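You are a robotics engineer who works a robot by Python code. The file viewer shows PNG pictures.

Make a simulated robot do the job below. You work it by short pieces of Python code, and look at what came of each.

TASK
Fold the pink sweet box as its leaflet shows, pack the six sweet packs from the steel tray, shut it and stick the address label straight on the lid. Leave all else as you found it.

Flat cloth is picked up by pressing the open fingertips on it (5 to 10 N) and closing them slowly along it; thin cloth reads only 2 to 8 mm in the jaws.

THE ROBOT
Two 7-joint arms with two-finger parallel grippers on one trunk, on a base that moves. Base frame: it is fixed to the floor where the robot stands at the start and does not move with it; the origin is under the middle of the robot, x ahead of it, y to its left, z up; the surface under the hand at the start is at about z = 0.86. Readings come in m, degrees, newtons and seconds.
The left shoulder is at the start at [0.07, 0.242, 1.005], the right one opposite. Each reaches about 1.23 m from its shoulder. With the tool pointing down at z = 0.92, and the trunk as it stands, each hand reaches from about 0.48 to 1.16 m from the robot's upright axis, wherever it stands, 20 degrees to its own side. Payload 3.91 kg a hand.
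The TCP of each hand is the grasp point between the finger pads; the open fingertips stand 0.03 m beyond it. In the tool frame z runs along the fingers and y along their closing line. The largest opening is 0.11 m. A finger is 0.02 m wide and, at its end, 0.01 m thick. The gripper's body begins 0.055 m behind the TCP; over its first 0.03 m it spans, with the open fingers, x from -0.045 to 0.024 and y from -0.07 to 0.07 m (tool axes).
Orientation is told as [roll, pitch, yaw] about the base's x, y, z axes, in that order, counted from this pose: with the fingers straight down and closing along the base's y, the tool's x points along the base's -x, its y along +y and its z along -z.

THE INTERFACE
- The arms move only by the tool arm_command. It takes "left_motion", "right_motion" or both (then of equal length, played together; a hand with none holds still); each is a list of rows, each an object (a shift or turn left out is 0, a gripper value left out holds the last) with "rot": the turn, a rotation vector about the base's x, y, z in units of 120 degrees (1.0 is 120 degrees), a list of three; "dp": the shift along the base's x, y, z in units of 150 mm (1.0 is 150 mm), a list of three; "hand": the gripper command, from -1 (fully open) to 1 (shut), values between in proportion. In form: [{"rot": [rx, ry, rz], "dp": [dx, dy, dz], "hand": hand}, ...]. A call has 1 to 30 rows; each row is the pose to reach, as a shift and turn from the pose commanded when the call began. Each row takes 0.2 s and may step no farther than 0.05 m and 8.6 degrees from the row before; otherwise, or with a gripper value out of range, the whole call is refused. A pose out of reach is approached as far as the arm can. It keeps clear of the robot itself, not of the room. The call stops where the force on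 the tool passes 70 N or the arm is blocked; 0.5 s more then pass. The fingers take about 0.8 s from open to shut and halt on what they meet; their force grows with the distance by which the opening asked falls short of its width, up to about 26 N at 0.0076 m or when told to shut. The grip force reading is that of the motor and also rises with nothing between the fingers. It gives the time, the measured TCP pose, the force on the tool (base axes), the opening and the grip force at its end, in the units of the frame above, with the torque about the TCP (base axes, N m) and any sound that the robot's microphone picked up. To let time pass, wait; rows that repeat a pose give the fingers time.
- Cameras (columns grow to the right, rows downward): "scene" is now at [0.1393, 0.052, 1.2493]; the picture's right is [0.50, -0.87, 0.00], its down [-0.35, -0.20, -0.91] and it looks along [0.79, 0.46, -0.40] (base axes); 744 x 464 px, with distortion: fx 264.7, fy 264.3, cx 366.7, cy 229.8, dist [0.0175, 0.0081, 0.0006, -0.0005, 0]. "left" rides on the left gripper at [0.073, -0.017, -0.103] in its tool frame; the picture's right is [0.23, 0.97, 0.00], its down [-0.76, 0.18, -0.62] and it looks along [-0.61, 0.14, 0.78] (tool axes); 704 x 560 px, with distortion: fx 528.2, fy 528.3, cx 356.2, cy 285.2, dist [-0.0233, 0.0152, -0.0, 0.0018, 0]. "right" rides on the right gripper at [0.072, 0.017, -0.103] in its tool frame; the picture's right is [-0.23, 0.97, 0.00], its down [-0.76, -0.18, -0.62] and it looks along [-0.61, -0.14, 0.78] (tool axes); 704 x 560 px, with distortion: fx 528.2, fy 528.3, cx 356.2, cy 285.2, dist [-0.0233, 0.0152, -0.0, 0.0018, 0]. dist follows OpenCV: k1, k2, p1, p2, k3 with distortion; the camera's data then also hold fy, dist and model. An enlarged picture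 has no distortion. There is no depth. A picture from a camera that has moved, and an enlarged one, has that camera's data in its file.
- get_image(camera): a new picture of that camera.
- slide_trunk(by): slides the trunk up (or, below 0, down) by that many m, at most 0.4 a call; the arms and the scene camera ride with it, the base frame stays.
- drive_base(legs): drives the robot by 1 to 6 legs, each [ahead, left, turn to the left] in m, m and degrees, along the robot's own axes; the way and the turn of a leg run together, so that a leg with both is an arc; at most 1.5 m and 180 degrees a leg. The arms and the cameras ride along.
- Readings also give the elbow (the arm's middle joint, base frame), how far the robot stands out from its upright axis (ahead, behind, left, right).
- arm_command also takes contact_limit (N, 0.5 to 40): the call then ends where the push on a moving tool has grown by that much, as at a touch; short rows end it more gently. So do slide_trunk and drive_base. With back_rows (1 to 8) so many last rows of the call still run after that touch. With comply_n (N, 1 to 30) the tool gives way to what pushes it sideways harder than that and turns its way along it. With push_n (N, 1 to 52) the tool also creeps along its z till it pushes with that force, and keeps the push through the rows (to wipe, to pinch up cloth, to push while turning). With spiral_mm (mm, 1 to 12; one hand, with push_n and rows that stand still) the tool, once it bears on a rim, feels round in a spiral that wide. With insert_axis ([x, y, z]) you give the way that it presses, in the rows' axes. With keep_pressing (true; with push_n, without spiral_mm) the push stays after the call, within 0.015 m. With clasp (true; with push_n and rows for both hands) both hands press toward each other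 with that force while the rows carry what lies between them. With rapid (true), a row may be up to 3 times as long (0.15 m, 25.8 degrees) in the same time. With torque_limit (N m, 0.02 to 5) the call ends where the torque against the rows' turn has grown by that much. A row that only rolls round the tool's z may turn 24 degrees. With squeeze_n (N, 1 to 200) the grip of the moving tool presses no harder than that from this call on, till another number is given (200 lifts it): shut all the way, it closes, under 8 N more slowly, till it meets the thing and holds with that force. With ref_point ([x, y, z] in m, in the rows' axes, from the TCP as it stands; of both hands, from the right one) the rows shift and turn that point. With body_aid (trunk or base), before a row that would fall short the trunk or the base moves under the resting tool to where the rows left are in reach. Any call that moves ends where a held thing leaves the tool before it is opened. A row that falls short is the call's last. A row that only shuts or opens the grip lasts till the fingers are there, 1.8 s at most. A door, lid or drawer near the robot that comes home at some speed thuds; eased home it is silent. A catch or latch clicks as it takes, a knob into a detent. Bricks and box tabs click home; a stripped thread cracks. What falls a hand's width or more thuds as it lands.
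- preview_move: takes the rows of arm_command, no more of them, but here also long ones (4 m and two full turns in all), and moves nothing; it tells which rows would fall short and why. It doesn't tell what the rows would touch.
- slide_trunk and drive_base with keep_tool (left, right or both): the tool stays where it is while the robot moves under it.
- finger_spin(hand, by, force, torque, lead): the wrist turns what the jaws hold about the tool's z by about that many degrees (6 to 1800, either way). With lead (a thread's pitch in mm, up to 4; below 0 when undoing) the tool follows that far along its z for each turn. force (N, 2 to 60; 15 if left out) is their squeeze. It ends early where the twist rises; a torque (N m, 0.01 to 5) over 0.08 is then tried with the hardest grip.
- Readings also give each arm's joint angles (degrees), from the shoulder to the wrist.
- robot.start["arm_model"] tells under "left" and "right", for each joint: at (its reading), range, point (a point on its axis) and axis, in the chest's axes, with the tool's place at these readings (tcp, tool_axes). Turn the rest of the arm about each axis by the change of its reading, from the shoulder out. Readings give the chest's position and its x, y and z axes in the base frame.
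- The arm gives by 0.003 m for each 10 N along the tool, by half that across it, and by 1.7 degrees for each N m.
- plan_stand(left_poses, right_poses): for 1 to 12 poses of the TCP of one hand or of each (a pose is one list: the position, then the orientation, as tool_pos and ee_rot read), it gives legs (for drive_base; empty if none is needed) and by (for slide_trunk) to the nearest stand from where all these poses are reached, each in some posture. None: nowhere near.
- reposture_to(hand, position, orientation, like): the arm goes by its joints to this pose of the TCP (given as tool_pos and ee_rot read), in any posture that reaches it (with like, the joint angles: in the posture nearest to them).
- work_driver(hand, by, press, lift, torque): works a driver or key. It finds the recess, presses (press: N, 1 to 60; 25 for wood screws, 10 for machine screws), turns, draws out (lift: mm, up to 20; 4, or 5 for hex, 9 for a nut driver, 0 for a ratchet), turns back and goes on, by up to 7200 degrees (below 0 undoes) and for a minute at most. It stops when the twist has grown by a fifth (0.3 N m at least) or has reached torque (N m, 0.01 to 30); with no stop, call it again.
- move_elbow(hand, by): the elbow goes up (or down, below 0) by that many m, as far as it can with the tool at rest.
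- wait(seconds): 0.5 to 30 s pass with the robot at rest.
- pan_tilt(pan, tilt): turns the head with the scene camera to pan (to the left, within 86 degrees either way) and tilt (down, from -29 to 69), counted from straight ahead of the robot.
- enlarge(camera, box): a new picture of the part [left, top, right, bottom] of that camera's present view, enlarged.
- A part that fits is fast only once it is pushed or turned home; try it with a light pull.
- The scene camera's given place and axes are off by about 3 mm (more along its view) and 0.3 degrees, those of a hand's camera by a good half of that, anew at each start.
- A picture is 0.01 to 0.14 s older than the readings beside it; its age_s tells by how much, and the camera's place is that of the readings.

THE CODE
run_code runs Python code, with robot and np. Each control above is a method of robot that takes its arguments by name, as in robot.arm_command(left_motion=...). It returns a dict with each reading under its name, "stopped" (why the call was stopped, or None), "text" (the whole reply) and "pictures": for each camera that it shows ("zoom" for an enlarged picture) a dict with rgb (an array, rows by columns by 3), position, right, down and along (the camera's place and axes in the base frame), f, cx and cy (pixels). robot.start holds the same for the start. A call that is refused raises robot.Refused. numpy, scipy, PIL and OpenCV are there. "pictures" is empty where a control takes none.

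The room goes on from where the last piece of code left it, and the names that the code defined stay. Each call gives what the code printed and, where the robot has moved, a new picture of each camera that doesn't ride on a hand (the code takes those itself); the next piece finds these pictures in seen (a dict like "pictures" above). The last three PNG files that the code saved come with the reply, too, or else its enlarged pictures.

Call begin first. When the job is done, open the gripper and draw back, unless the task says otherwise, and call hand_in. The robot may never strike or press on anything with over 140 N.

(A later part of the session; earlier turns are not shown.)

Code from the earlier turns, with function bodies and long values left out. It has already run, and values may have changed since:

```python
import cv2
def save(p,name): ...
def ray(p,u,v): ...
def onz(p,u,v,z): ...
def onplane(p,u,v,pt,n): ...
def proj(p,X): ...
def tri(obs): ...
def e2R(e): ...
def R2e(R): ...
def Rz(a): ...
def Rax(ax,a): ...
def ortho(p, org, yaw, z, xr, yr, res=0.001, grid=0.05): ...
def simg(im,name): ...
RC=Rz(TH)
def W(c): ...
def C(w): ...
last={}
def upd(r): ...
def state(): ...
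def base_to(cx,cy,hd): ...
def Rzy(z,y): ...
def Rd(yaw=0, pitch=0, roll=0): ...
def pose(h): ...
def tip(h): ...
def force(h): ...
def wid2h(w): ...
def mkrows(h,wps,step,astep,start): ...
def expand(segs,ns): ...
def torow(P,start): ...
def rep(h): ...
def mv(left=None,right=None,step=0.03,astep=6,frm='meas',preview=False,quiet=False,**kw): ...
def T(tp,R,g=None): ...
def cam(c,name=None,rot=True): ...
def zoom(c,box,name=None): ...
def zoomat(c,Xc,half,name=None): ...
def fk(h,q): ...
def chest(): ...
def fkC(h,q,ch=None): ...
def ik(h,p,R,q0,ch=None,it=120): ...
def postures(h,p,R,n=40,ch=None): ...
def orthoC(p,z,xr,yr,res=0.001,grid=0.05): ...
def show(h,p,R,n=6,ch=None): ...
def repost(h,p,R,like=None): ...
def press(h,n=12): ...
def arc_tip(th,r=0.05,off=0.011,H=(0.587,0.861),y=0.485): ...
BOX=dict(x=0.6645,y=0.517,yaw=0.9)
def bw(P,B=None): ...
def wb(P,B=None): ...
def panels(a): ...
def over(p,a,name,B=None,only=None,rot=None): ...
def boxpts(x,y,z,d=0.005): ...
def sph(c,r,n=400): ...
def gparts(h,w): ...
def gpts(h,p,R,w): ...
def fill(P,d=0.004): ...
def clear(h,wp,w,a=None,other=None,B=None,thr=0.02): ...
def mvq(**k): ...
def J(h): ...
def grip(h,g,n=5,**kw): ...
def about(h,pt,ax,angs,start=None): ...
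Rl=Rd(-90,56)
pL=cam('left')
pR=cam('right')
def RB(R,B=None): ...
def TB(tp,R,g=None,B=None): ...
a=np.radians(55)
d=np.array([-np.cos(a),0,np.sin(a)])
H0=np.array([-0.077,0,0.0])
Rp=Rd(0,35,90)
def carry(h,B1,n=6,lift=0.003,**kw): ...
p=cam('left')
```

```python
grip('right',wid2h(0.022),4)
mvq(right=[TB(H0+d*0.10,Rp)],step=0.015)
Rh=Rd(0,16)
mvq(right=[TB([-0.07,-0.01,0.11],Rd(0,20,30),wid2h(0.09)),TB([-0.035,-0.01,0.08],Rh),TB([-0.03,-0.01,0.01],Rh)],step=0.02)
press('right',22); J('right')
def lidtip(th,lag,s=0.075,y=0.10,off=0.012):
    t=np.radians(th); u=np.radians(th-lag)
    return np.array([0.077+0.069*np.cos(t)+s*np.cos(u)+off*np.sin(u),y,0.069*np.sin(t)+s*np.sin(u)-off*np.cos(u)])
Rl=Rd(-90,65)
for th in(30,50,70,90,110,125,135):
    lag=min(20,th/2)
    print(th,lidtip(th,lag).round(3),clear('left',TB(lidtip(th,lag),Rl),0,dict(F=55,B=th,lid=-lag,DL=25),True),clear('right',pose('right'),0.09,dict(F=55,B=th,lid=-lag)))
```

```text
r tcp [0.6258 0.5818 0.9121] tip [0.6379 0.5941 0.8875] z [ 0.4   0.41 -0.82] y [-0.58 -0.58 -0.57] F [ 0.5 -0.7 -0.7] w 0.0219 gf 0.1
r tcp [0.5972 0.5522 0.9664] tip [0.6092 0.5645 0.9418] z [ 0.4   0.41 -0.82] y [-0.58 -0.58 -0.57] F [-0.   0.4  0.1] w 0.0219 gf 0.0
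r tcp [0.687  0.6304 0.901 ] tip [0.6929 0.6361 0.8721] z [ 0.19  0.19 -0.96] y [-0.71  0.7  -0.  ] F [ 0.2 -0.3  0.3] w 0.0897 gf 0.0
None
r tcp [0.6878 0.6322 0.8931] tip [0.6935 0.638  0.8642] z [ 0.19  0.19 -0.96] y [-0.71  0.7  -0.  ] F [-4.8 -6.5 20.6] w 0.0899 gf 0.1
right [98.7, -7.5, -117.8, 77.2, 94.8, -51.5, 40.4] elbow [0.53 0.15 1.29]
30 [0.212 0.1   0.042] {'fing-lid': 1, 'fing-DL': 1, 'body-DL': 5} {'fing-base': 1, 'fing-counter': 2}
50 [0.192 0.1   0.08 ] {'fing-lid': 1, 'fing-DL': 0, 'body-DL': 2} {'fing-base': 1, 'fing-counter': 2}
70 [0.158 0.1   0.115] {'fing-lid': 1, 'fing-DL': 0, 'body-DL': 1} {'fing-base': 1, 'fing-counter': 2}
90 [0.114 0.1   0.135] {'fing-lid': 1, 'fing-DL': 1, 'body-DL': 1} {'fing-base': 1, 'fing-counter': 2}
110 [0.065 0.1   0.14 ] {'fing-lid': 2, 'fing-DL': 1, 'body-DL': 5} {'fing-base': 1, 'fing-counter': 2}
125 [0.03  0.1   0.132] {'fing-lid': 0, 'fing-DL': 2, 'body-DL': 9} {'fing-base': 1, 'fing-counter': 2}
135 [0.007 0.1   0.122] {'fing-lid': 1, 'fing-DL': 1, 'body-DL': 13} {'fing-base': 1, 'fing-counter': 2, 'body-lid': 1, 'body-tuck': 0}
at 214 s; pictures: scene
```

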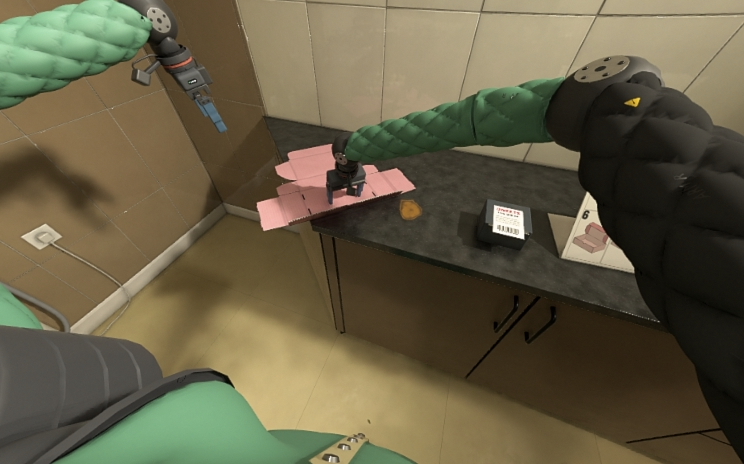

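```python
Rl=Rd(-95,78)
for th in(0,10,30,50,70,90,110,125,135):
    lag=min(20,th/2); yy=0.108 if th>0 else 0.15
    print(th,clear('left',TB(lidtip(th,lag,y=yy),Rl),0,dict(F=55,B=th,lid=-lag,DL=10),True))
print(mv(left=[TB([0.22,0.25,0.12],Rd(-90,50),1),TB([0.22,0.21,-0.025],Rl)],preview=True)['text'][:0])
mvq(left=[TB([0.22,0.25,0.12],Rd(-90,50),1),TB([0.22,0.215,-0.025],Rl)]); J('left')
p=cam('left'); over(p,dict(F=55),'a.png',rot=True)
```

```text
0 {'fing-DL': 7}
10 {'fing-lid': 1, 'fing-DL': 0, 'fing-counter': -2, 'body-DL': 14}
30 {'fing-lid': 1, 'fing-DL': 0, 'body-DL': 13}
50 {'fing-lid': 1, 'fing-DL': 0, 'body-DL': 12}
70 {'fing-lid': 1, 'fing-DL': 1, 'body-DL': 12}
90 {'fing-lid': 1, 'fing-DL': 1, 'body-DL': 13}
110 {'fing-lid': 2, 'fing-DL': 2, 'body-DL': 15}
125 {'fing-lid': 1, 'fing-DL': 1, 'body-DL': 18}
135 {'fing-lid': 1, 'fing-DL': 1, 'body-DL': 20}
every row is in reach

l tcp [0.691  0.9922 0.8414] tip [0.7099 0.9698 0.8351] z [ 0.63 -0.75 -0.21] y [ 0.76  0.65 -0.  ] F [ 0.3  0.8 -0.1] w 0.0 gf 20.3
left [25.6, 70.3, -40.4, 69.7, 164.9, -55.9, -104.3] elbow [0.1  1.02 1.05]
at 219 s; pictures: scene, a.png
```

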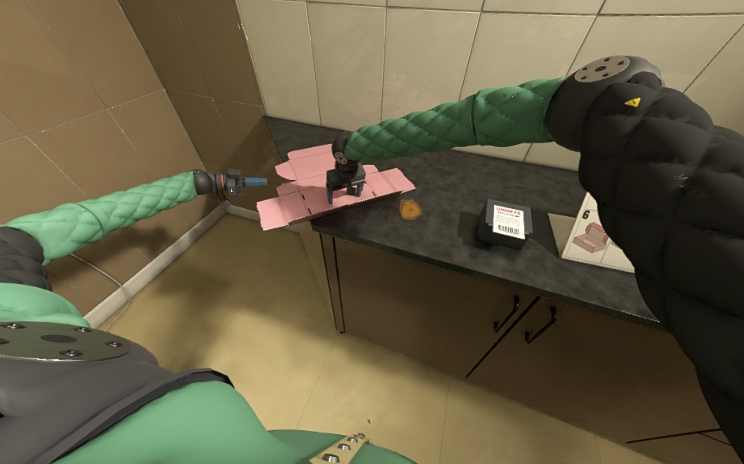

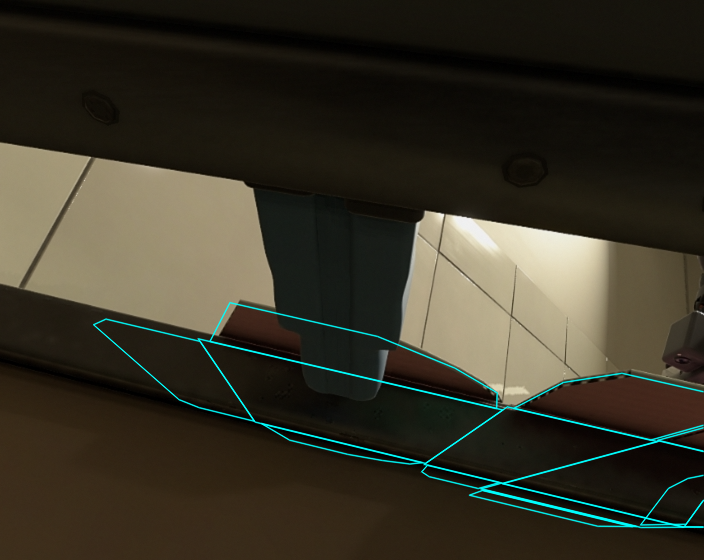

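```python
path=[TB([0.22,0.148,-0.022],Rl),TB([0.22,0.148,0.018],Rl),TB([0.218,0.108,0.022],Rl)]
sw=[TB(lidtip(th,min(20,th/2),y=0.108),Rl) for th in(30,45,60,75,90,105,120,135)]
mv(left=path+sw,preview=True)
mvq(left=path,step=0.008,contact_limit=8)
p=cam('left'); over(p,dict(F=55,B=15,lid=-7),'a.png',rot=True)
mvq(left=sw[:5],step=0.012,contact_limit=10); rep('right')
p=cam('left'); over(p,dict(F=55,B=90,lid=-20),'b.png',rot=True)
p=zoomat('scene',bw([0.05,0,0.08]),90,'c.png');
```

```text
every row is in reach
STOPPED stopped in row 17 (left hand): the force on the tool changed by as much as was asked; the commanded pose now lies on the row's line, as far along as the tool got
l tcp [0.7448 0.9394 0.8861] tip [0.7635 0.9168 0.8799] z [ 0.62 -0.75 -0.21] y [ 0.77  0.64 -0.  ] F [ 1.1  2.1 -1.2] w 0.0 gf 19.7
STOPPED stopped in row 2 (left hand): the force on the tool changed by as much as was asked; the commanded pose now lies on the row's line, as far along as the tool got
l tcp [0.745  0.9354 0.8912] tip [0.7637 0.9129 0.885 ] z [ 0.63 -0.75 -0.21] y [ 0.77  0.64 -0.  ] F [0.2 4.3 0. ] w 0.0 gf 20.5
r tcp [0.69   0.6327 0.894 ] tip [0.6957 0.6385 0.8651] z [ 0.19  0.19 -0.96] y [-0.71  0.71 -0.  ] F [-1.  -5.  22.6] w 0.0898 gf 0.0
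at 226 s; pictures: scene, a.png, b.png, c.png
```

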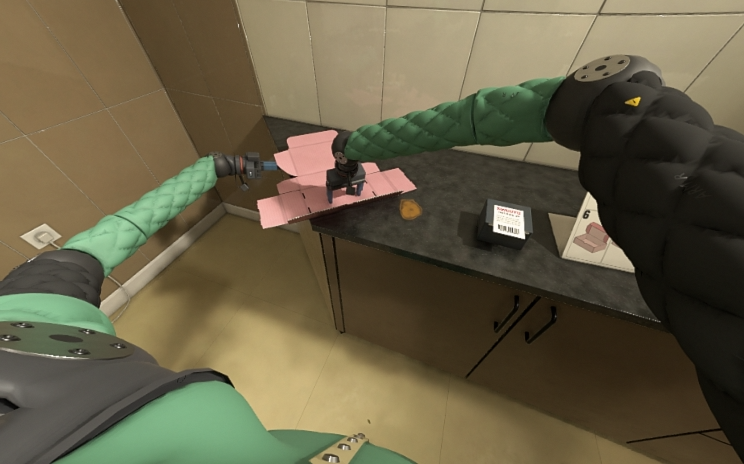

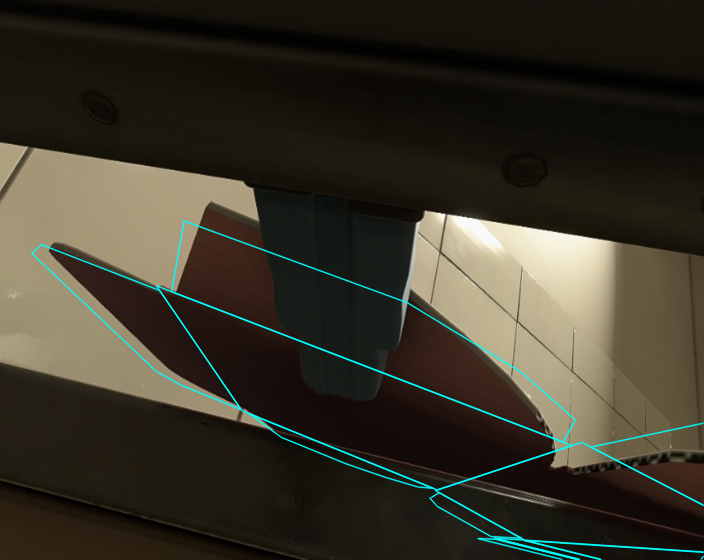

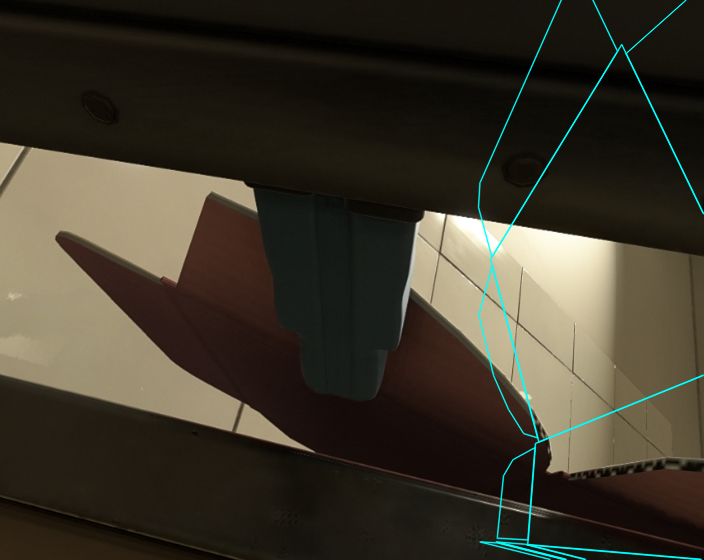

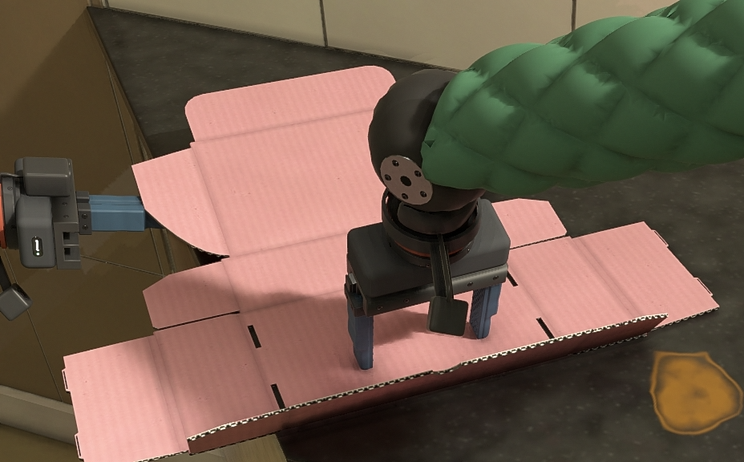

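```python
print(wb(tip('left')))
Rl2=Rd(-97,82)
sw=[TB([0.218,0.141,0.028],Rl2)]+[TB(lidtip(th,min(20,th/2),y=0.139,off=0.008),Rl2) for th in(30,45,60,75,90,105,120,135)]
mvq(left=sw[:6],step=0.012,contact_limit=10); rep('right'); J('left')
p=cam('left'); over(p,dict(F=55,B=90,lid=-20,DL=10),'b.png',rot=True)
p=zoomat('scene',bw([0.05,0,0.08]),90,'c.png');
```

```text
[0.2189 0.1358 0.024 ]
l tcp [0.6668 0.8603 0.9989] tip [0.6851 0.8369 0.9947] z [ 0.61 -0.78 -0.14] y [0.79 0.62 0.01] F [ 0.   2.8 -1.3] w 0.0 gf 20.6
r tcp [0.6901 0.6328 0.894 ] tip [0.6959 0.6386 0.8651] z [ 0.19  0.19 -0.96] y [-0.71  0.71 -0.  ] F [-0.8 -3.7 23.2] w 0.0898 gf 0.0
left [4.8, 64.8, -1.6, 95.8, 139.1, -48.4, -75.7] elbow [0.05 1.01 1.  ]
at 233 s; pictures: scene, b.png, c.png
```

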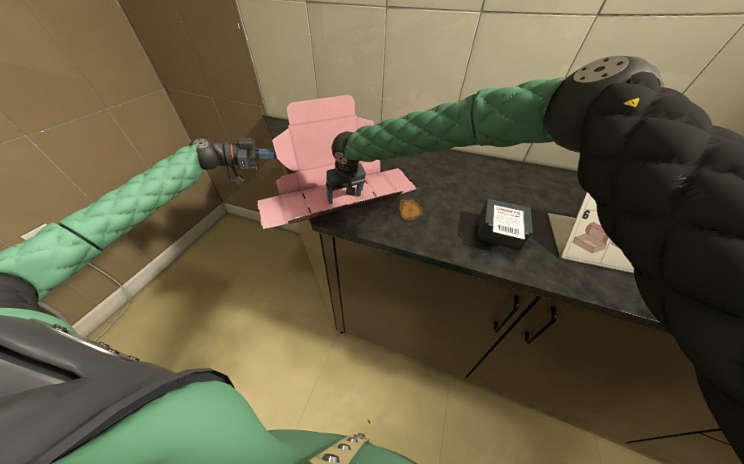

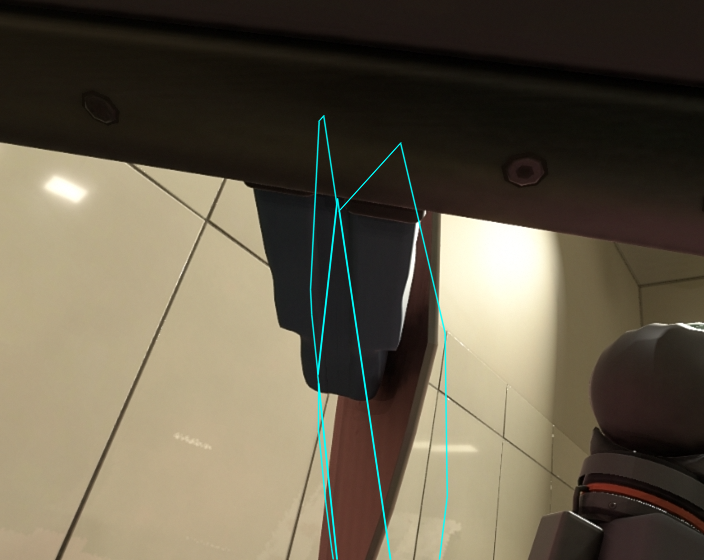

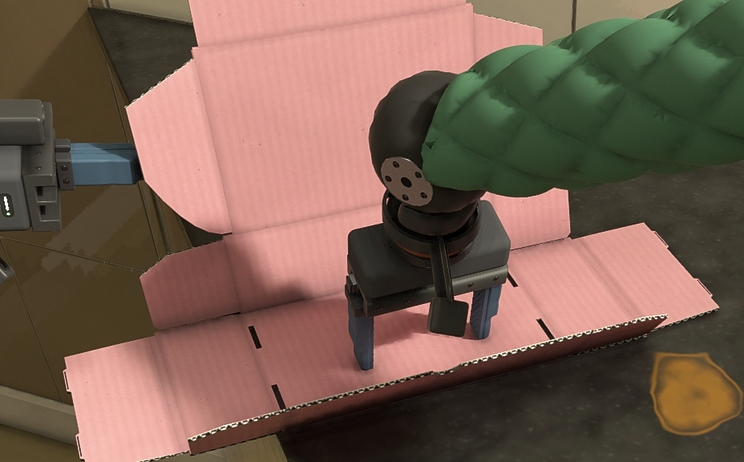

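```python
mvq(left=sw[6:],step=0.012,contact_limit=10); rep('right')
p=zoomat('scene',bw([0.02,0,0.08]),90); over(p,dict(F=55,B=135,lid=-20,DL=15),'a.png',rot=False)
p=cam('left'); over(p,dict(F=55,B=135,lid=-20,DL=15),'b.png',rot=True)
```

```text
l tcp [0.5919 0.7876 0.9879] tip [0.6103 0.7643 0.9837] z [ 0.62 -0.77 -0.14] y [ 0.78  0.62 -0.  ] F [2.7 1.9 2.3] w 0.0 gf 20.5
r tcp [0.69   0.6328 0.894 ] tip [0.6958 0.6387 0.8651] z [ 0.19  0.19 -0.96] y [-0.71  0.71  0.  ] F [ 1.5 -3.8 23. ] w 0.0898 gf 0.1
at 238 s; pictures: scene, a.png, b.png
```

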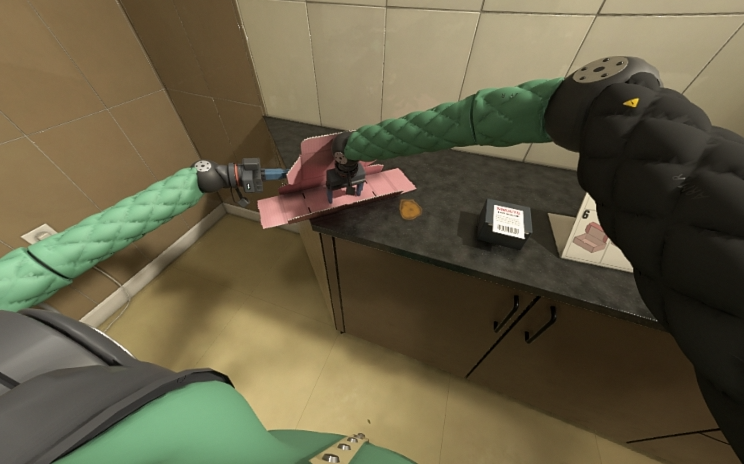

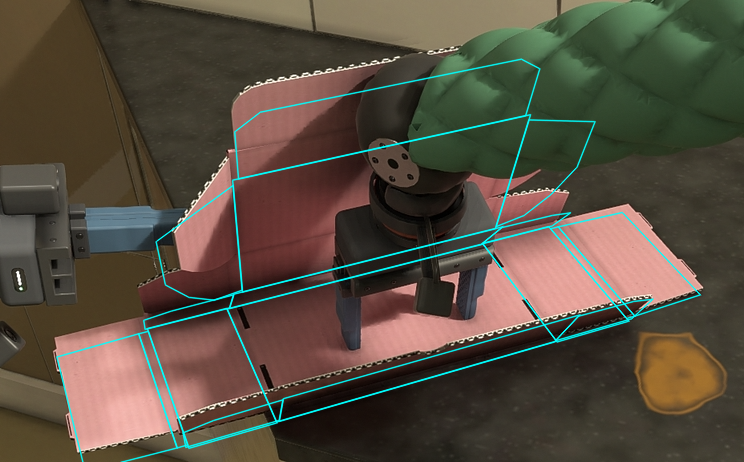

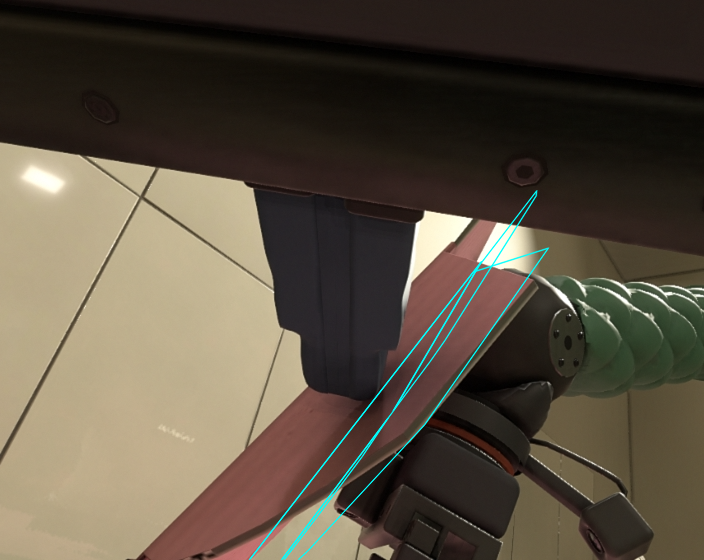

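```python
mvq(left=[sw[6],sw[5],sw[4],TB(lidtip(75,20,y=0.22,off=0.008),Rl2)],step=0.02)
Rv=Rd(-90,30)
mvq(left=[TB([0.10,0.27,0.16],Rd(-90,55),-1),TB([0.03,0.27,0.15],Rv)])
p=cam('left'); over(p,dict(F=55,B=80,lid=0,DL=0),'a.png',rot=True)
p=zoomat('scene',bw([0.02,0,0.08]),90); over(p,dict(F=55,B=80),'b.png',rot=False)
```

```text
l tcp [0.6303 0.9431 0.9866] tip [0.6485 0.9196 0.9825] z [ 0.61 -0.78 -0.14] y [ 0.79  0.61 -0.  ] F [-0.7  0.1 -0.3] w 0.0 gf 20.3
l tcp [0.5234 0.8844 1.0401] tip [0.534  0.8737 1.0141] z [ 0.35 -0.36 -0.87] y [ 0.71  0.7  -0.  ] F [-0.2  0.8 -0.2] w 0.1093 gf 0.0
at 244 s; pictures: scene, a.png, b.png
```

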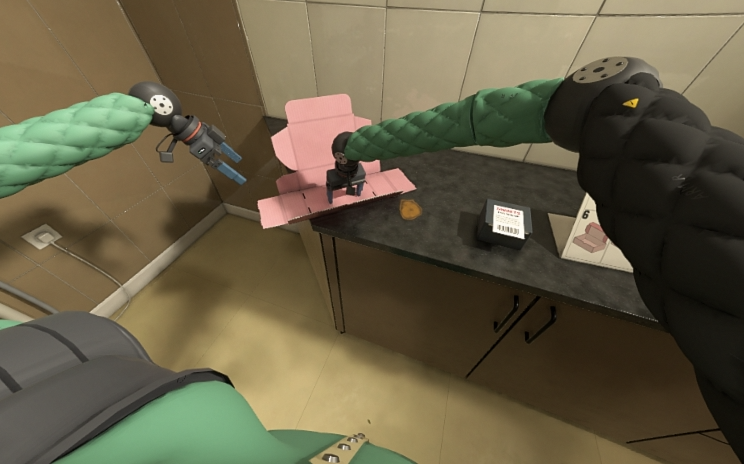

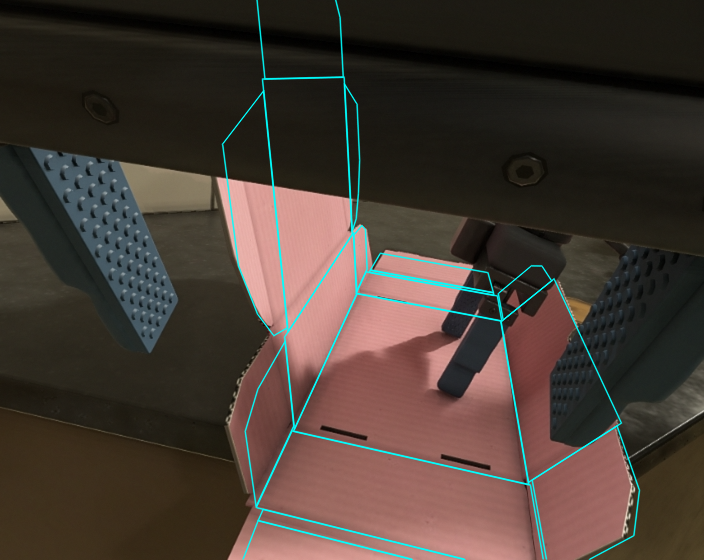

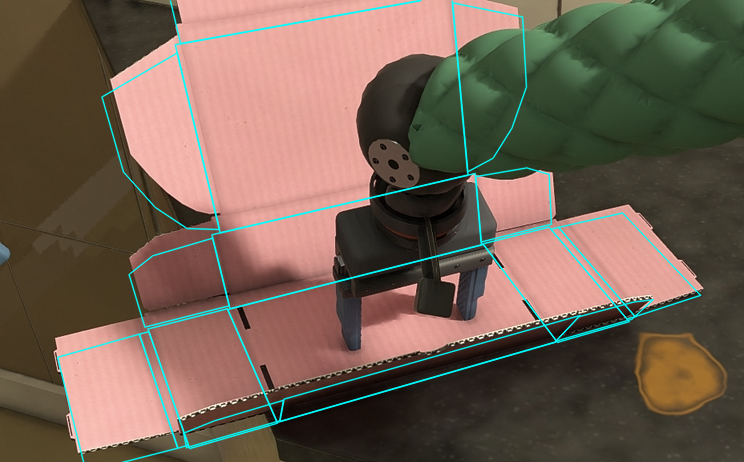

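```python
def backtip(th,r=0.056,y=0.09,off=0.006):
    t=np.radians(th); return np.array([0.0785+r*np.cos(t)+off*np.sin(t),y,r*np.sin(t)-off*np.cos(t)])
for hd,pt in((-140,65),(-150,62)):
    Rl=Rd(hd,pt)
    for th,off in((74,0.03),(74,0.012),(90,.009),(110,.008),(125,.007),(138,.007)):
        lag=max(0,th-110)
        print(hd,th,clear('left',TB(backtip(th,off=off),Rl),0,dict(F=55,B=th,lid=-lag,DL=12),True))
    wp=TB(backtip(74,off=0.03),Rl); print(ik('left',wp[0],wp[1],last['left_joint angles']))
```

```text
-140 74 {'fing-B': 20}
-140 74 {'fing-B': 2, 'fing-BL': 14, 'fing-lid': 6, 'fing-DL': 10, 'body-DL': 11}
-140 90 {'fing-B': 1, 'fing-BL': 15, 'fing-lid': 4, 'fing-DL': 12}
-140 110 {'fing-B': 3, 'fing-BL': 16, 'fing-lid': 4, 'fing-DL': 15}
-140 125 {'fing-B': 1, 'fing-BL': 15, 'fing-lid': 6, 'fing-DL': 16}
-140 138 {'fing-B': 1, 'fing-BL': 14, 'fing-lid': 8, 'fing-DL': 17}
(array([ -64.    ,  120.1746,   46.0153,   68.5566,  162.    ,  -79.365 , -118.5081]), False)
-150 74 {}
-150 74 {'fing-B': 3, 'fing-BL': 18, 'fing-lid': 6, 'fing-DL': 13, 'body-DL': 17}
-150 90 {'fing-B': 2, 'fing-BL': 19, 'fing-lid': 5, 'fing-DL': 14}
-150 110 {'fing-B': 4, 'fing-BL': 18, 'fing-lid': 5, 'fing-DL': 16}
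-150 125 {'fing-B': 3, 'fing-BL': 16, 'fing-lid': 6, 'fing-DL': 16}
-150 138 {'fing-B': 2, 'fing-BL': 16, 'fing-lid': 8, 'fing-DL': 17}
(array([ -64.    ,  124.862 ,   42.8651,   64.2441,  162.    ,  -87.0902, -123.4614]), False)
at 244 s; pictures: none, as the robot has not moved
```

```python
Rl=Rd(-145,63)
J('left')
wp=TB(backtip(74,off=0.03),Rl); show('left',wp[0],wp[1])
wp=TB(backtip(138,off=0.007),Rl); show('left',wp[0],wp[1])
wp=TB([0.16,0.30,0.16],Rd(-120,55)); show('left',wp[0],wp[1])
```

```text
left [-36.7, 79.8, 41.2, 115.1, 98.4, -70.3, -29.4] elbow [-0.03  1.06  1.15]
left [0.733 0.839 0.92 ] z [-0.15 -0.88 -0.45] y [ 0.98 -0.17  0.  ]
    27 [  87.   58. -113.   62.  -17.   88.   65.] [0.3  0.97 1.2 ]
    25 [ 77.  60. -95.  62. -26.  90.  70.] [0.28 0.98 1.16]
    25 [ 75.  60. -91.  62. -28.  90.  72.] [0.28 0.98 1.15]
    24 [ 73.  60. -89.  62. -30.  91.  72.] [0.28 0.98 1.14]
    5 [  42.   45.  -19.   62.  111. -110.  -91.] [0.27 0.91 0.96]
    2 [ 102.   51. -145.   62.    3.   86.   53.] [0.34 0.94 1.27]
left [0.675 0.781 0.917] z [-0.15 -0.88 -0.45] y [ 0.98 -0.17  0.  ]
    35 [ 76.  66. -95.  78. -27.  80.  74.] [0.23 1.01 1.16]
    34 [ 72.  66. -90.  78. -29.  81.  76.] [0.23 1.01 1.15]
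    32 [ 66.  66. -80.  78. -33.  83.  78.] [0.22 1.01 1.13]
    32 [  90.   64. -115.   78.  -19.   78.   68.] [0.25 1.   1.21]
    11 [  31.   47.  -15.   78.  114. -104.  -84.] [0.21 0.92 0.92]
    2 [101.   3. 134.  78.  76. 113.  10.] [0.53 0.59 1.31]
left [0.6   1.011 1.038] z [ 0.21 -0.79 -0.57] y [0.97 0.26 0.  ]
    33 [ 47.  83. -51.  78. -39.  82.  91.] [0.07 1.06 1.18]
    33 [ 48.  83. -51.  78. -39.  82.  91.] [0.07 1.06 1.18]
    33 [ 41.  83. -43.  78. -40.  82.  92.] [0.07 1.06 1.17]
    29 [-37. 105.  12.  78. -14.  74.  75.] [0.1  1.05 1.32]
    12 [-43. 135. -24.  78.  34.  79.  41.] [0.27 0.92 1.48]
    9 [-45. 138. -27.  78.  39.  82.  38.] [0.29 0.9  1.48]
at 244 s; pictures: none, as the robot has not moved
```

```python
mvq(left=[TB([0.08,0.46,0.25],Rd(-90,40),1)])
wp=TB([0.14,0.44,0.24],Rd(-115,55)); q,ok=ik('left',wp[0],wp[1],[60,75,-70,75,-35,82,85]); print(q,ok)
repost('left',wp[0],wp[1],q)
mvq(left=[TB([0.19,0.22,0.09],Rl),TB(backtip(74,off=0.045),Rl)]); J('left')
for th,off in((74,0.012),(90,.009),(110,.007),(125,.006),(138,.005)):
    r=mvq(left=[TB(backtip(th,off=off),Rl)],step=0.008,contact_limit=16,quiet=True); print(th,wb(tip('left')).round(4),(Rz(-45)@force('left')).round(1))
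    if r['stopped']: break
p=zoomat('scene',bw([0.02,0,0.08]),90); over(p,dict(F=55,B=138,lid=-27),'a.png',rot=False)
p=cam('left'); over(p,dict(F=55,B=138,lid=-27),'b.png',rot=True)
```

```text
l tcp [0.4249 1.058  1.1332] tip [0.4385 1.0443 1.1102] z [ 0.45 -0.46 -0.77] y [ 0.71  0.71 -0.  ] F [0.7 0.2 0.4] w 0.0 gf 19.7
[ 61.7936  97.3698 -66.3435  81.3351 -30.8147  84.7749  89.1468] True
None [56.2, 98.8, -61.0, 82.7, -29.4, 84.3, 88.9] [-0.05  1.06  1.27]
l tcp [0.4858 1.0955 1.1184] tip [0.494  1.0723 1.1013] z [ 0.28 -0.77 -0.57] y [ 0.94  0.34 -0.  ] F [-0.5  0.4 -0.2] w 0.0 gf 19.3
l tcp [0.7414 0.8477 0.9168] tip [0.7368 0.8214 0.9031] z [-0.15 -0.88 -0.46] y [ 0.99 -0.17  0.  ] F [-0.7 -0.4 -0.7] w 0.0 gf 19.4
left [60.6, 58.5, -64.8, 61.5, -41.6, 95.2, 78.3] elbow [0.27 0.97 1.09]
74 [0.1049 0.09   0.0494] [ 0.7  0.2 -0.2]
90 [0.0884 0.0912 0.0552] [ 0.3 -0.8 -0.8]
110 [0.0657 0.0898 0.0556] [ 2.1  1.2 -0.2]
125 [0.0546 0.0912 0.0497] [ 9.1 -0.1  0.2]
138 [0.0433 0.0889 0.044 ] [14.4  1.7  4.2]
at 263 s; pictures: scene, a.png, b.png
```

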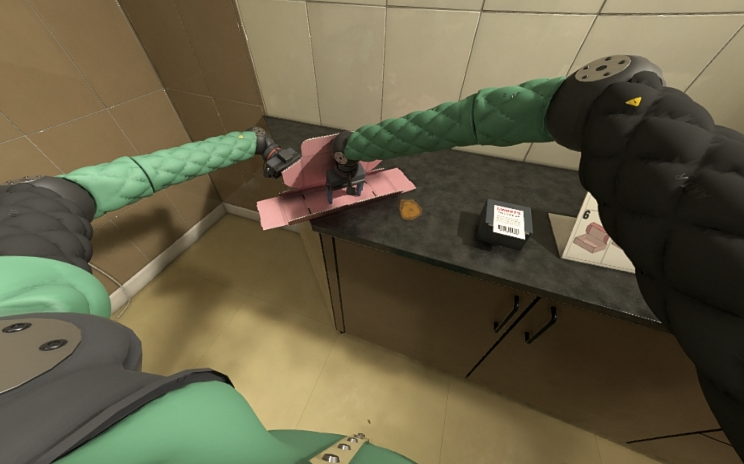

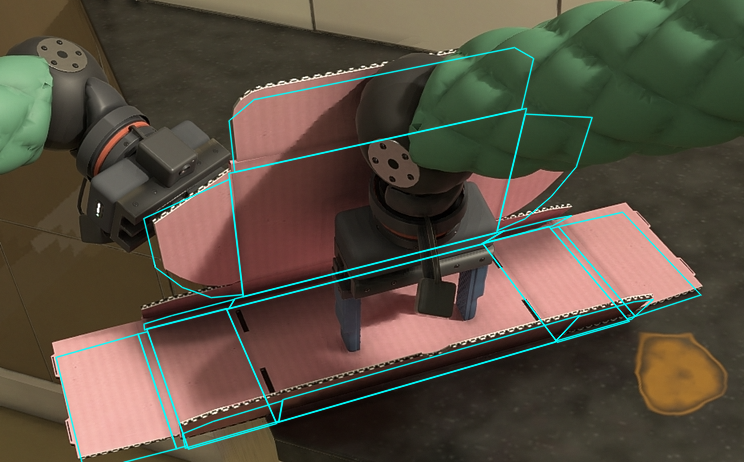

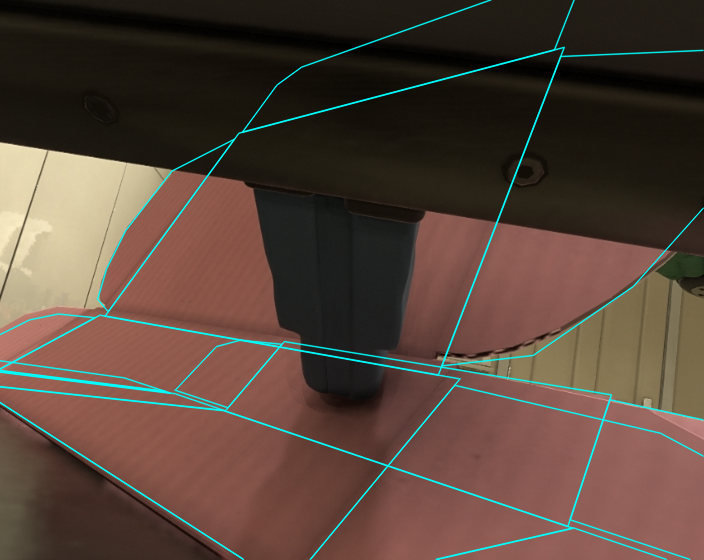

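```python
mvq(left=[TB(backtip(115,off=0.008),Rl),TB(backtip(85,off=0.015),Rl),TB([0.19,0.22,0.09],Rl)],step=0.015)
mvq(left=[TB([0.15,0.30,0.15],Rd(-110,50),-1),TB([0.03,0.27,0.15],Rd(-90,30))]); J('left')
pl=cam('left'); over(pl,dict(F=55,B=90,lid=0,DL=0),'a.png',rot=True)
p=zoomat('scene',bw([0.02,0,0.08]),90); over(p,dict(F=55,B=90),'b.png',rot=False)
```

```text
l tcp [0.6867 0.9745 0.9617] tip [0.6818 0.9481 0.9482] z [-0.16 -0.88 -0.45] y [ 0.98 -0.18 -0.01] F [ 0.1 -0.3  1.6] w 0.0 gf 19.0
l tcp [0.5226 0.8847 1.035 ] tip [0.5334 0.8743 1.009 ] z [ 0.36 -0.35 -0.87] y [0.71 0.71 0.01] F [-0.2  0.4  0.6] w 0.1103 gf 0.1
left [56.3, 97.6, -61.8, 115.5, -73.5, 56.9, 147.7] elbow [-0.03  1.06  1.26]
at 270 s; pictures: scene, a.png, b.png
```

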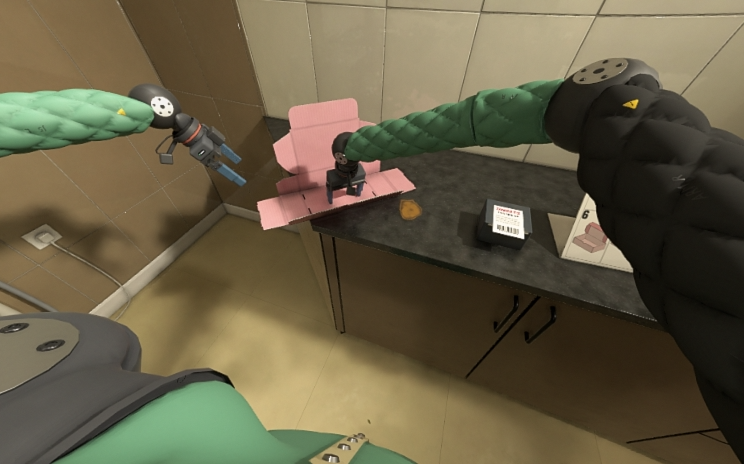

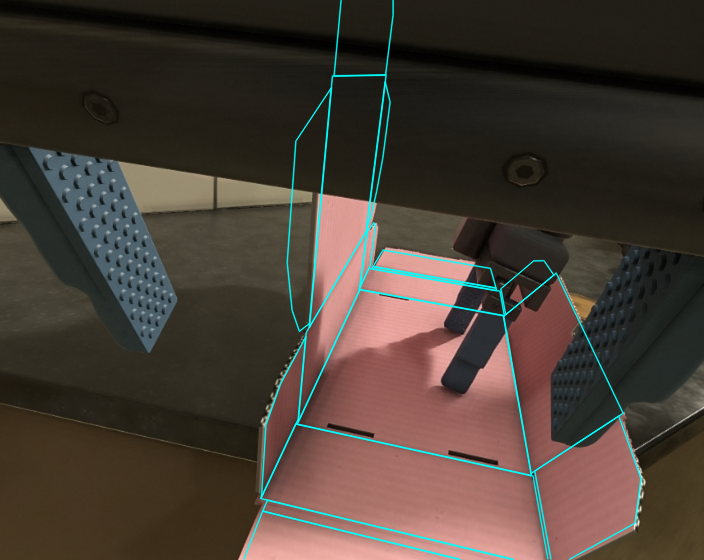

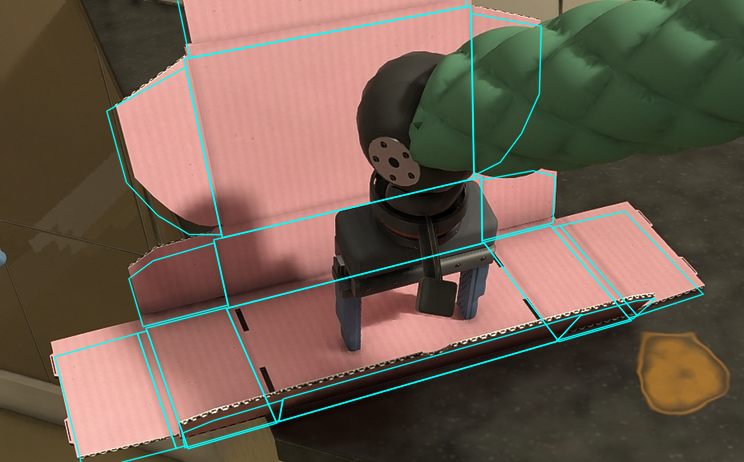

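```python
def fitbox(p,guess=None,name=None):
    # pose from the four slots (dark marks) in a picture
    B=dict(guess or BOX); g=cv2.GaussianBlur(p['rgb'][...,0].astype(np.float32),(0,0),1.0)
    pts=[]
    for sx in(-1,1):
        for sy in(-1,1):
            pts.append([[sx*0.0405+dx,sy*0.114,0.0005] for dx in np.linspace(-.013,.013,9)])
    pts=np.array(pts)
    def samp(P,B):
        uv=proj(p,bw(P.reshape(-1,3),B)@RC.T).astype(np.float32)
        return cv2.remap(g,uv[None,:,0],uv[None,:,1],cv2.INTER_LINEAR).reshape(P.shape[:2])
    out=[]
    for k in range(4):
        best=(-1e9,)
        for dx in np.arange(-.012,.0121,.0005):
            for dy in np.arange(-.012,.0121,.0005):
                P=pts[k:k+1]+[dx,dy,0]
                Q=np.concatenate([P,P+[0,.005,0],P-[0,.005,0],np.repeat(P[:,:1]-[.006,0,0],9,1),np.repeat(P[:,-1:]+[.006,0,0],9,1)])
                s=samp(Q,B).mean(1); sc=min(s[1],s[2])-s[0]+0.3*(min(s[3],s[4])-s[0])
                if sc>best[0]: best=(sc,dx,dy)
        out.append((pts[k,4,:2],best))
    good=[(c,b) for c,b in out if b[0]>60]
    print([(c.round(3).tolist(),round(float(b[0])),round(b[1]*1e3,1),round(b[2]*1e3,1)) for c,b in out])
    if len(good)>=2:
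        A=np.array([c for c,b in good]); Dd=np.array([c+[b[1],b[2]] for c,b in good]); a0,d0=A.mean(0),Dd.mean(0)
        Hm=(A-a0).T@(Dd-d0); an=np.degrees(np.arctan2(Hm[0,1]-Hm[1,0],Hm[0,0]+Hm[1,1]))
        t=d0-Rz(an)[:2,:2]@a0; c=bw([*t,0],B); B=dict(x=float(c[0]),y=float(c[1]),yaw=float(B['yaw']+an))
    print(B); return B
mvq(right=[TB([-0.04,-0.01,0.10],Rh),TB([-0.16,-0.10,0.16],Rd(0,35))])
mvq(left=[TB([-0.10,0.42,0.26],Rd(-70,15))])
wp=TB([-0.12,0.40,0.26],Rd(-30,0)); q,ok=ik('left',wp[0],wp[1],[93,55,-100,107,86,-72,59]); print(q,ok)
repost('left',wp[0],wp[1],q)
mvq(left=[TB([-0.06,0.12,0.20],Rd(0,-12)),TB([-0.05,0.0,0.19],Rd(0,-18))]); J('left')
pl=cam('left'); over(pl,dict(F=55,B=89),'a.png',rot=True)
B1=fitbox(pl)
```

```text
r tcp [0.6486 0.4671 1.0378] tip [0.6607 0.4793 1.0133] z [ 0.41  0.41 -0.82] y [-0.7   0.71  0.  ] F [0.4 0.7 0.2] w 0.0899 gf 0.1
l tcp [0.3309 0.8919 1.1528] tip [0.3377 0.8886 1.1238] z [ 0.23 -0.11 -0.97] y [ 0.42  0.91 -0.01] F [ 0.2  0.5 -0.3] w 0.1103 gf 0.0
[ 110.1913  103.6883  -91.8811  131.6817   98.5658 -106.4247   43.5444] True
None [100.1, 104.1, -80.9, 132.6, 101.1, -105.1, 43.9] [-0.11  1.06  1.21]
l tcp [0.3374 0.8604 1.15  ] tip [0.3374 0.8603 1.12  ] z [ 0. -0. -1.] y [-0.26  0.97 -0.  ] F [-0.  -0.2  0.3] w 0.1103 gf 0.0
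l tcp [0.6745 0.6318 1.0806] tip [0.6679 0.6252 1.0521] z [-0.22 -0.22 -0.95] y [-0.71  0.71  0.  ] F [ 0.3 -0.4 -0.2] w 0.1103 gf 0.0
left [90.8, 58.1, -85.6, 99.9, 109.0, -95.8, 87.6] elbow [0.3  0.97 1.23]
[([-0.04, -0.114], 115, np.float64(-10.5), np.float64(-2.0)), ([-0.04, 0.114], 133, np.float64(0.0), np.float64(0.5)), ([0.04, -0.114], 155, np.float64(1.0), np.float64(-1.5)), ([0.04, 0.114], 204, np.float64(1.0), np.float64(0.0))]
{'x': 0.7040277281758685, 'y': 0.6599670680040888, 'yaw': 43.84763956875098}
at 283 s; pictures: scene, a.png
```

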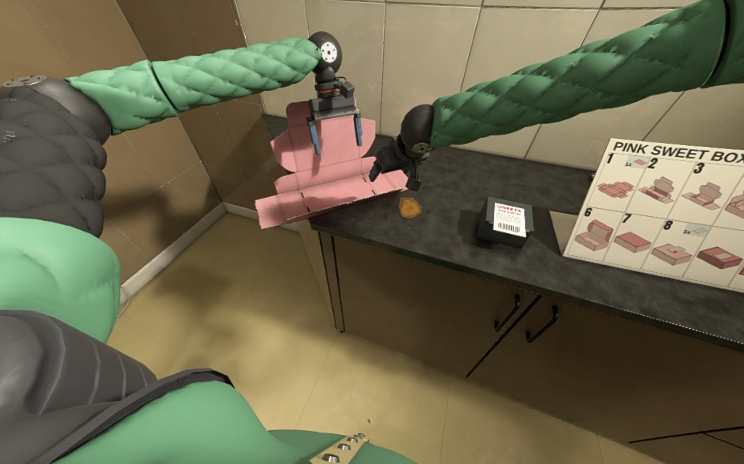

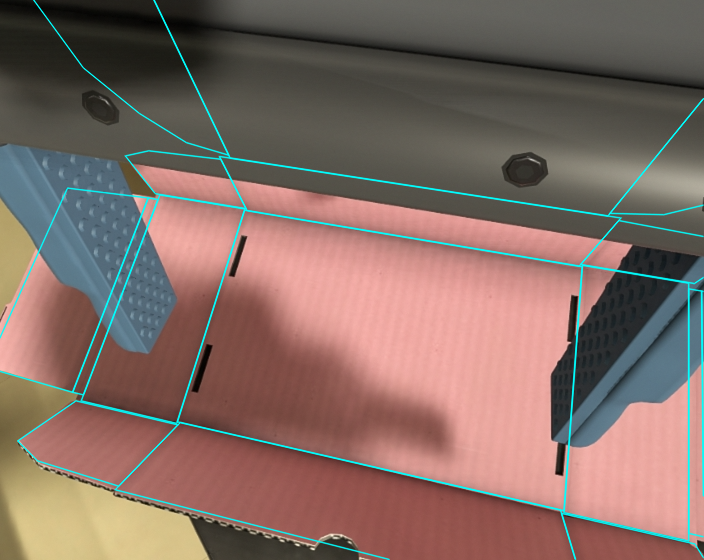

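```python
c=bw([0.0007,-0.0005,0]); BOX.update(x=float(c[0]),y=float(c[1]))
Rh=Rd(0,0)
print(clear('left',TB([0.012,0.02,0.002],Rh),0.08,dict(F=55,B=89,DL=12)))
mvq(left=[TB([0.008,0.02,0.12],Rh,wid2h(0.08)),TB([0.012,0.02,0.01],Rh)],step=0.02)
press('left',22)
def fronttip(th,r=0.054,y=-0.035,off=0.006):
    t=np.radians(th); return np.array([-0.077-r*np.cos(t)-off*np.sin(t),y,r*np.sin(t)-off*np.cos(t)])
Rr=Rd(0,55)
steps=((58,.03),(60,.012),(90,.007),(105,.005),(118,.004),(128,.0035),(137,.003))
for th,off in steps: print(th,clear('right',TB(fronttip(th,off=off),Rr),0,dict(F=th,B=89),True))
```

```text
{'fing-base': 2, 'fing-counter': 3, 'body-lid': 14, 'body-tuck': 14}
l tcp [0.7013 0.6871 0.9015] tip [0.7013 0.6872 0.8715] z [-0.  0. -1.] y [-0.71  0.7   0.  ] F [ 0.6 -0.4  0.1] w 0.0799 gf 0.2
None
l tcp [0.7013 0.6849 0.8925] tip [0.7014 0.685  0.8625] z [ 0.  0. -1.] y [-0.71  0.7   0.  ] F [-4.3 -0.2 21.9] w 0.0796 gf 0.0
58 {}
60 {'fing-F': 3}
90 {'fing-F': 1}
105 {'fing-F': 2}
118 {'fing-F': 3, 'body-o_cam': 12}
128 {'fing-F': 3, 'body-o_cam': 3}
137 {'fing-F': 1, 'body-o_cam': 2}
at 287 s; pictures: scene
```

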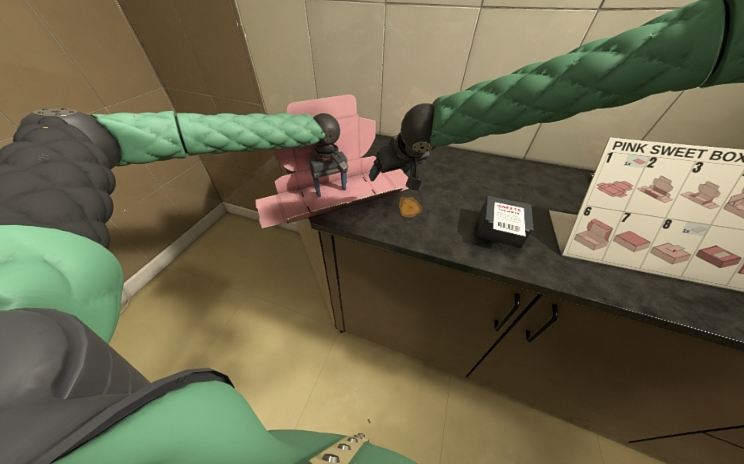

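```python
Rr=Rd(12,56); yy=-0.09
for th,off in steps[3:]: print(th,clear('right',TB(fronttip(th,y=yy,off=off),Rr),0,dict(F=th,B=89),True,thr=0.03))
mvq(right=[TB([-0.17,-0.11,0.08],Rr,1),TB(fronttip(58,y=yy,off=0.03)+[0,0,0.012],Rr)]); J('right')
for th,off in steps[1:]:
    r=mvq(right=[TB(fronttip(th,y=yy,off=off),Rr)],step=0.008,contact_limit=10,quiet=True); print(th,wb(tip('right')).round(4),(Rz(-45)@force('right')).round(1))
    if r['stopped']: break
mvq(right=[TB(fronttip(110,y=yy,off=0.008),Rr),TB(fronttip(90,y=yy,off=0.04),Rr),TB([-0.13,-0.2,0.13],Rd(50,35),-1),TB([-0.07,-0.24,0.13],Rd(90,25))],step=0.02); J('right')
pr=cam('right'); over(pr,dict(F=90,B=89),'a.png',rot=True)
```

```text
105 {'fing-F': 1, 'fing-FR': 18}
118 {'fing-F': 1, 'fing-FR': 17, 'body-o_cam': 30}
128 {'fing-F': 2, 'fing-FR': 17, 'body-o_cam': 22}
137 {'fing-F': 1, 'fing-FR': 17, 'body-o_cam': 17, 'cam-counter': 26}
r tcp [0.6638 0.4848 0.918 ] tip [0.6773 0.5056 0.9012] z [ 0.45  0.69 -0.56] y [-0.84  0.54 -0.  ] F [ 0.4 -0.5  0.7] w 0.0 gf 20.0
right [90.9, 20.9, -111.6, 107.9, 26.1, -31.2, 72.4] elbow [ 0.52 -0.11  1.21]
60 [-0.1131 -0.0892  0.04  ] [ 0.1 -0.5  0. ]
90 [-0.0853 -0.0897  0.0527] [-2.3 -0.9 -3.1]
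105 [-0.0689 -0.0896  0.0558] [-3.4  0.9 -1.5]
118 [-0.054  -0.0892  0.0514] [-3.   4.4  1.4]
128 [-0.0474 -0.0907  0.0467] [-2.4  2.2  4.3]
137 [-0.0394 -0.0904  0.0394] [-3.7 -0.4 10. ]
r tcp [0.8357 0.4351 1.0138] tip [0.8266 0.4438 0.9865] z [-0.3   0.29 -0.91] y [-0.71 -0.71  0.01] F [ 0.1 -0.   0.5] w 0.1096 gf 0.0
right [105.0, 2.5, -125.1, 58.5, -31.8, 72.2, 82.9] elbow [0.53 0.05 1.34]
at 301 s; pictures: scene, a.png
```

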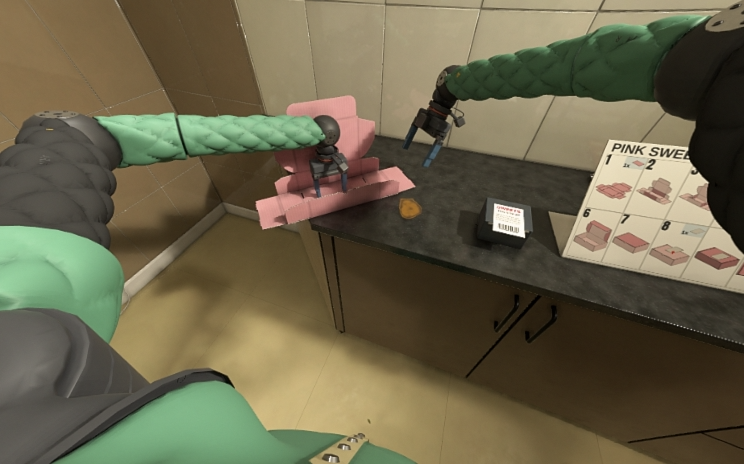

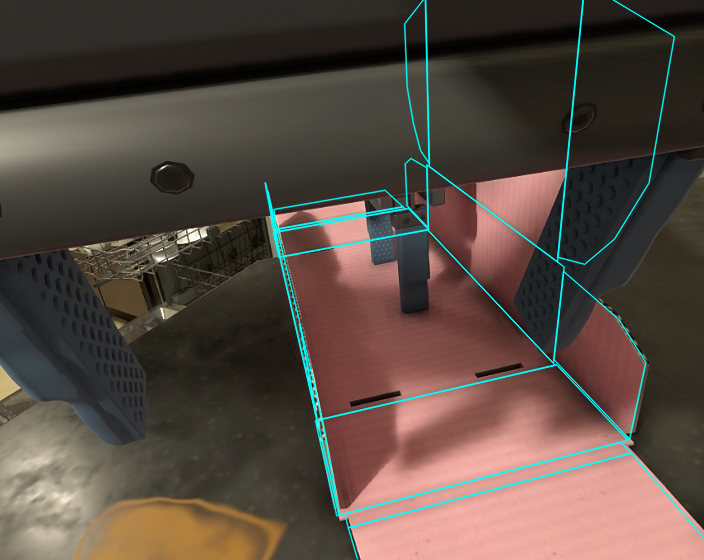

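```python
def eartip(fb,sd,ph,r=0.047,off=0.011,h=0.03):
    t=np.radians(ph); hx=0.078 if fb>0 else -0.077
    d=np.array([-fb*np.sin(t),sd*np.cos(t),0]); n=np.array([fb*np.cos(t),sd*np.sin(t),0])
    return np.array([hx,sd*0.118,h])+r*d+off*n
A=dict(F=90,B=89,DL=12)
def Rfr(ph): return Rd(80+ph*0.25,25)
for ph in(0,45,90,128): print(ph,clear('right',TB(eartip(-1,-1,ph),Rfr(ph)),0,dict(A,FR=ph),True))
mvq(right=[TB([-0.115,-0.19,0.11],Rfr(0),1),TB(eartip(-1,-1,0,off=0.032),Rfr(0))],step=0.02); J('right')
mvq(right=[TB(eartip(-1,-1,ph,off=o),Rfr(ph)) for ph,o in((0,.018),(20,.016),(40,.015),(60,.013),(80,.012),(100,.011),(115,.011),(128,.011))],step=0.01,contact_limit=8)
pl=cam('left'); pr=cam('right'); over(pr,dict(A,FR=128),'a.png',rot=True)
mvq(right=[TB(eartip(-1,-1,100,off=.015),Rfr(100)),TB(eartip(-1,-1,70,off=.04),Rfr(70)),TB([-0.04,-0.2,0.13],Rd(90,10),-1)],step=0.015)
pr=cam('right'); over(pr,dict(A,FR=85),'b.png',rot=True)
```

```text
0 {'fing-FR': 0}
45 {'fing-FR': 1}
90 {'fing-FR': 1}
128 {'fing-FR': 1, 'body-DR': 16, 'body-o_body': 20}
r tcp [0.7525 0.4577 0.9187] tip [0.7453 0.4681 0.8915] z [-0.24  0.35 -0.91] y [-0.82 -0.57 -0.  ] F [-0.3  0.6  0.3] w 0.0001 gf 20.4
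right [104.6, 4.9, -128.6, 75.2, -34.2, 52.2, 97.2] elbow [0.53 0.03 1.33]
STOPPED stopped in row 9 (right hand): the force on the tool changed by as much as was asked; the commanded pose now lies on the row's line, as far along as the tool got
r tcp [0.7903 0.5043 0.9181] tip [0.7809 0.5129 0.8909] z [-0.31  0.29 -0.91] y [-0.67 -0.74 -0.  ] F [-0.3 -1.2  1.6] w 0.0001 gf 20.2
r tcp [0.8243 0.4896 1.0203] tip [0.8206 0.4933 0.9908] z [-0.13  0.13 -0.98] y [-0.71 -0.71 -0.  ] F [ 0.4 -0.5  0.7] w 0.11 gf 0.1
at 311 s; pictures: scene, a.png, b.png
```

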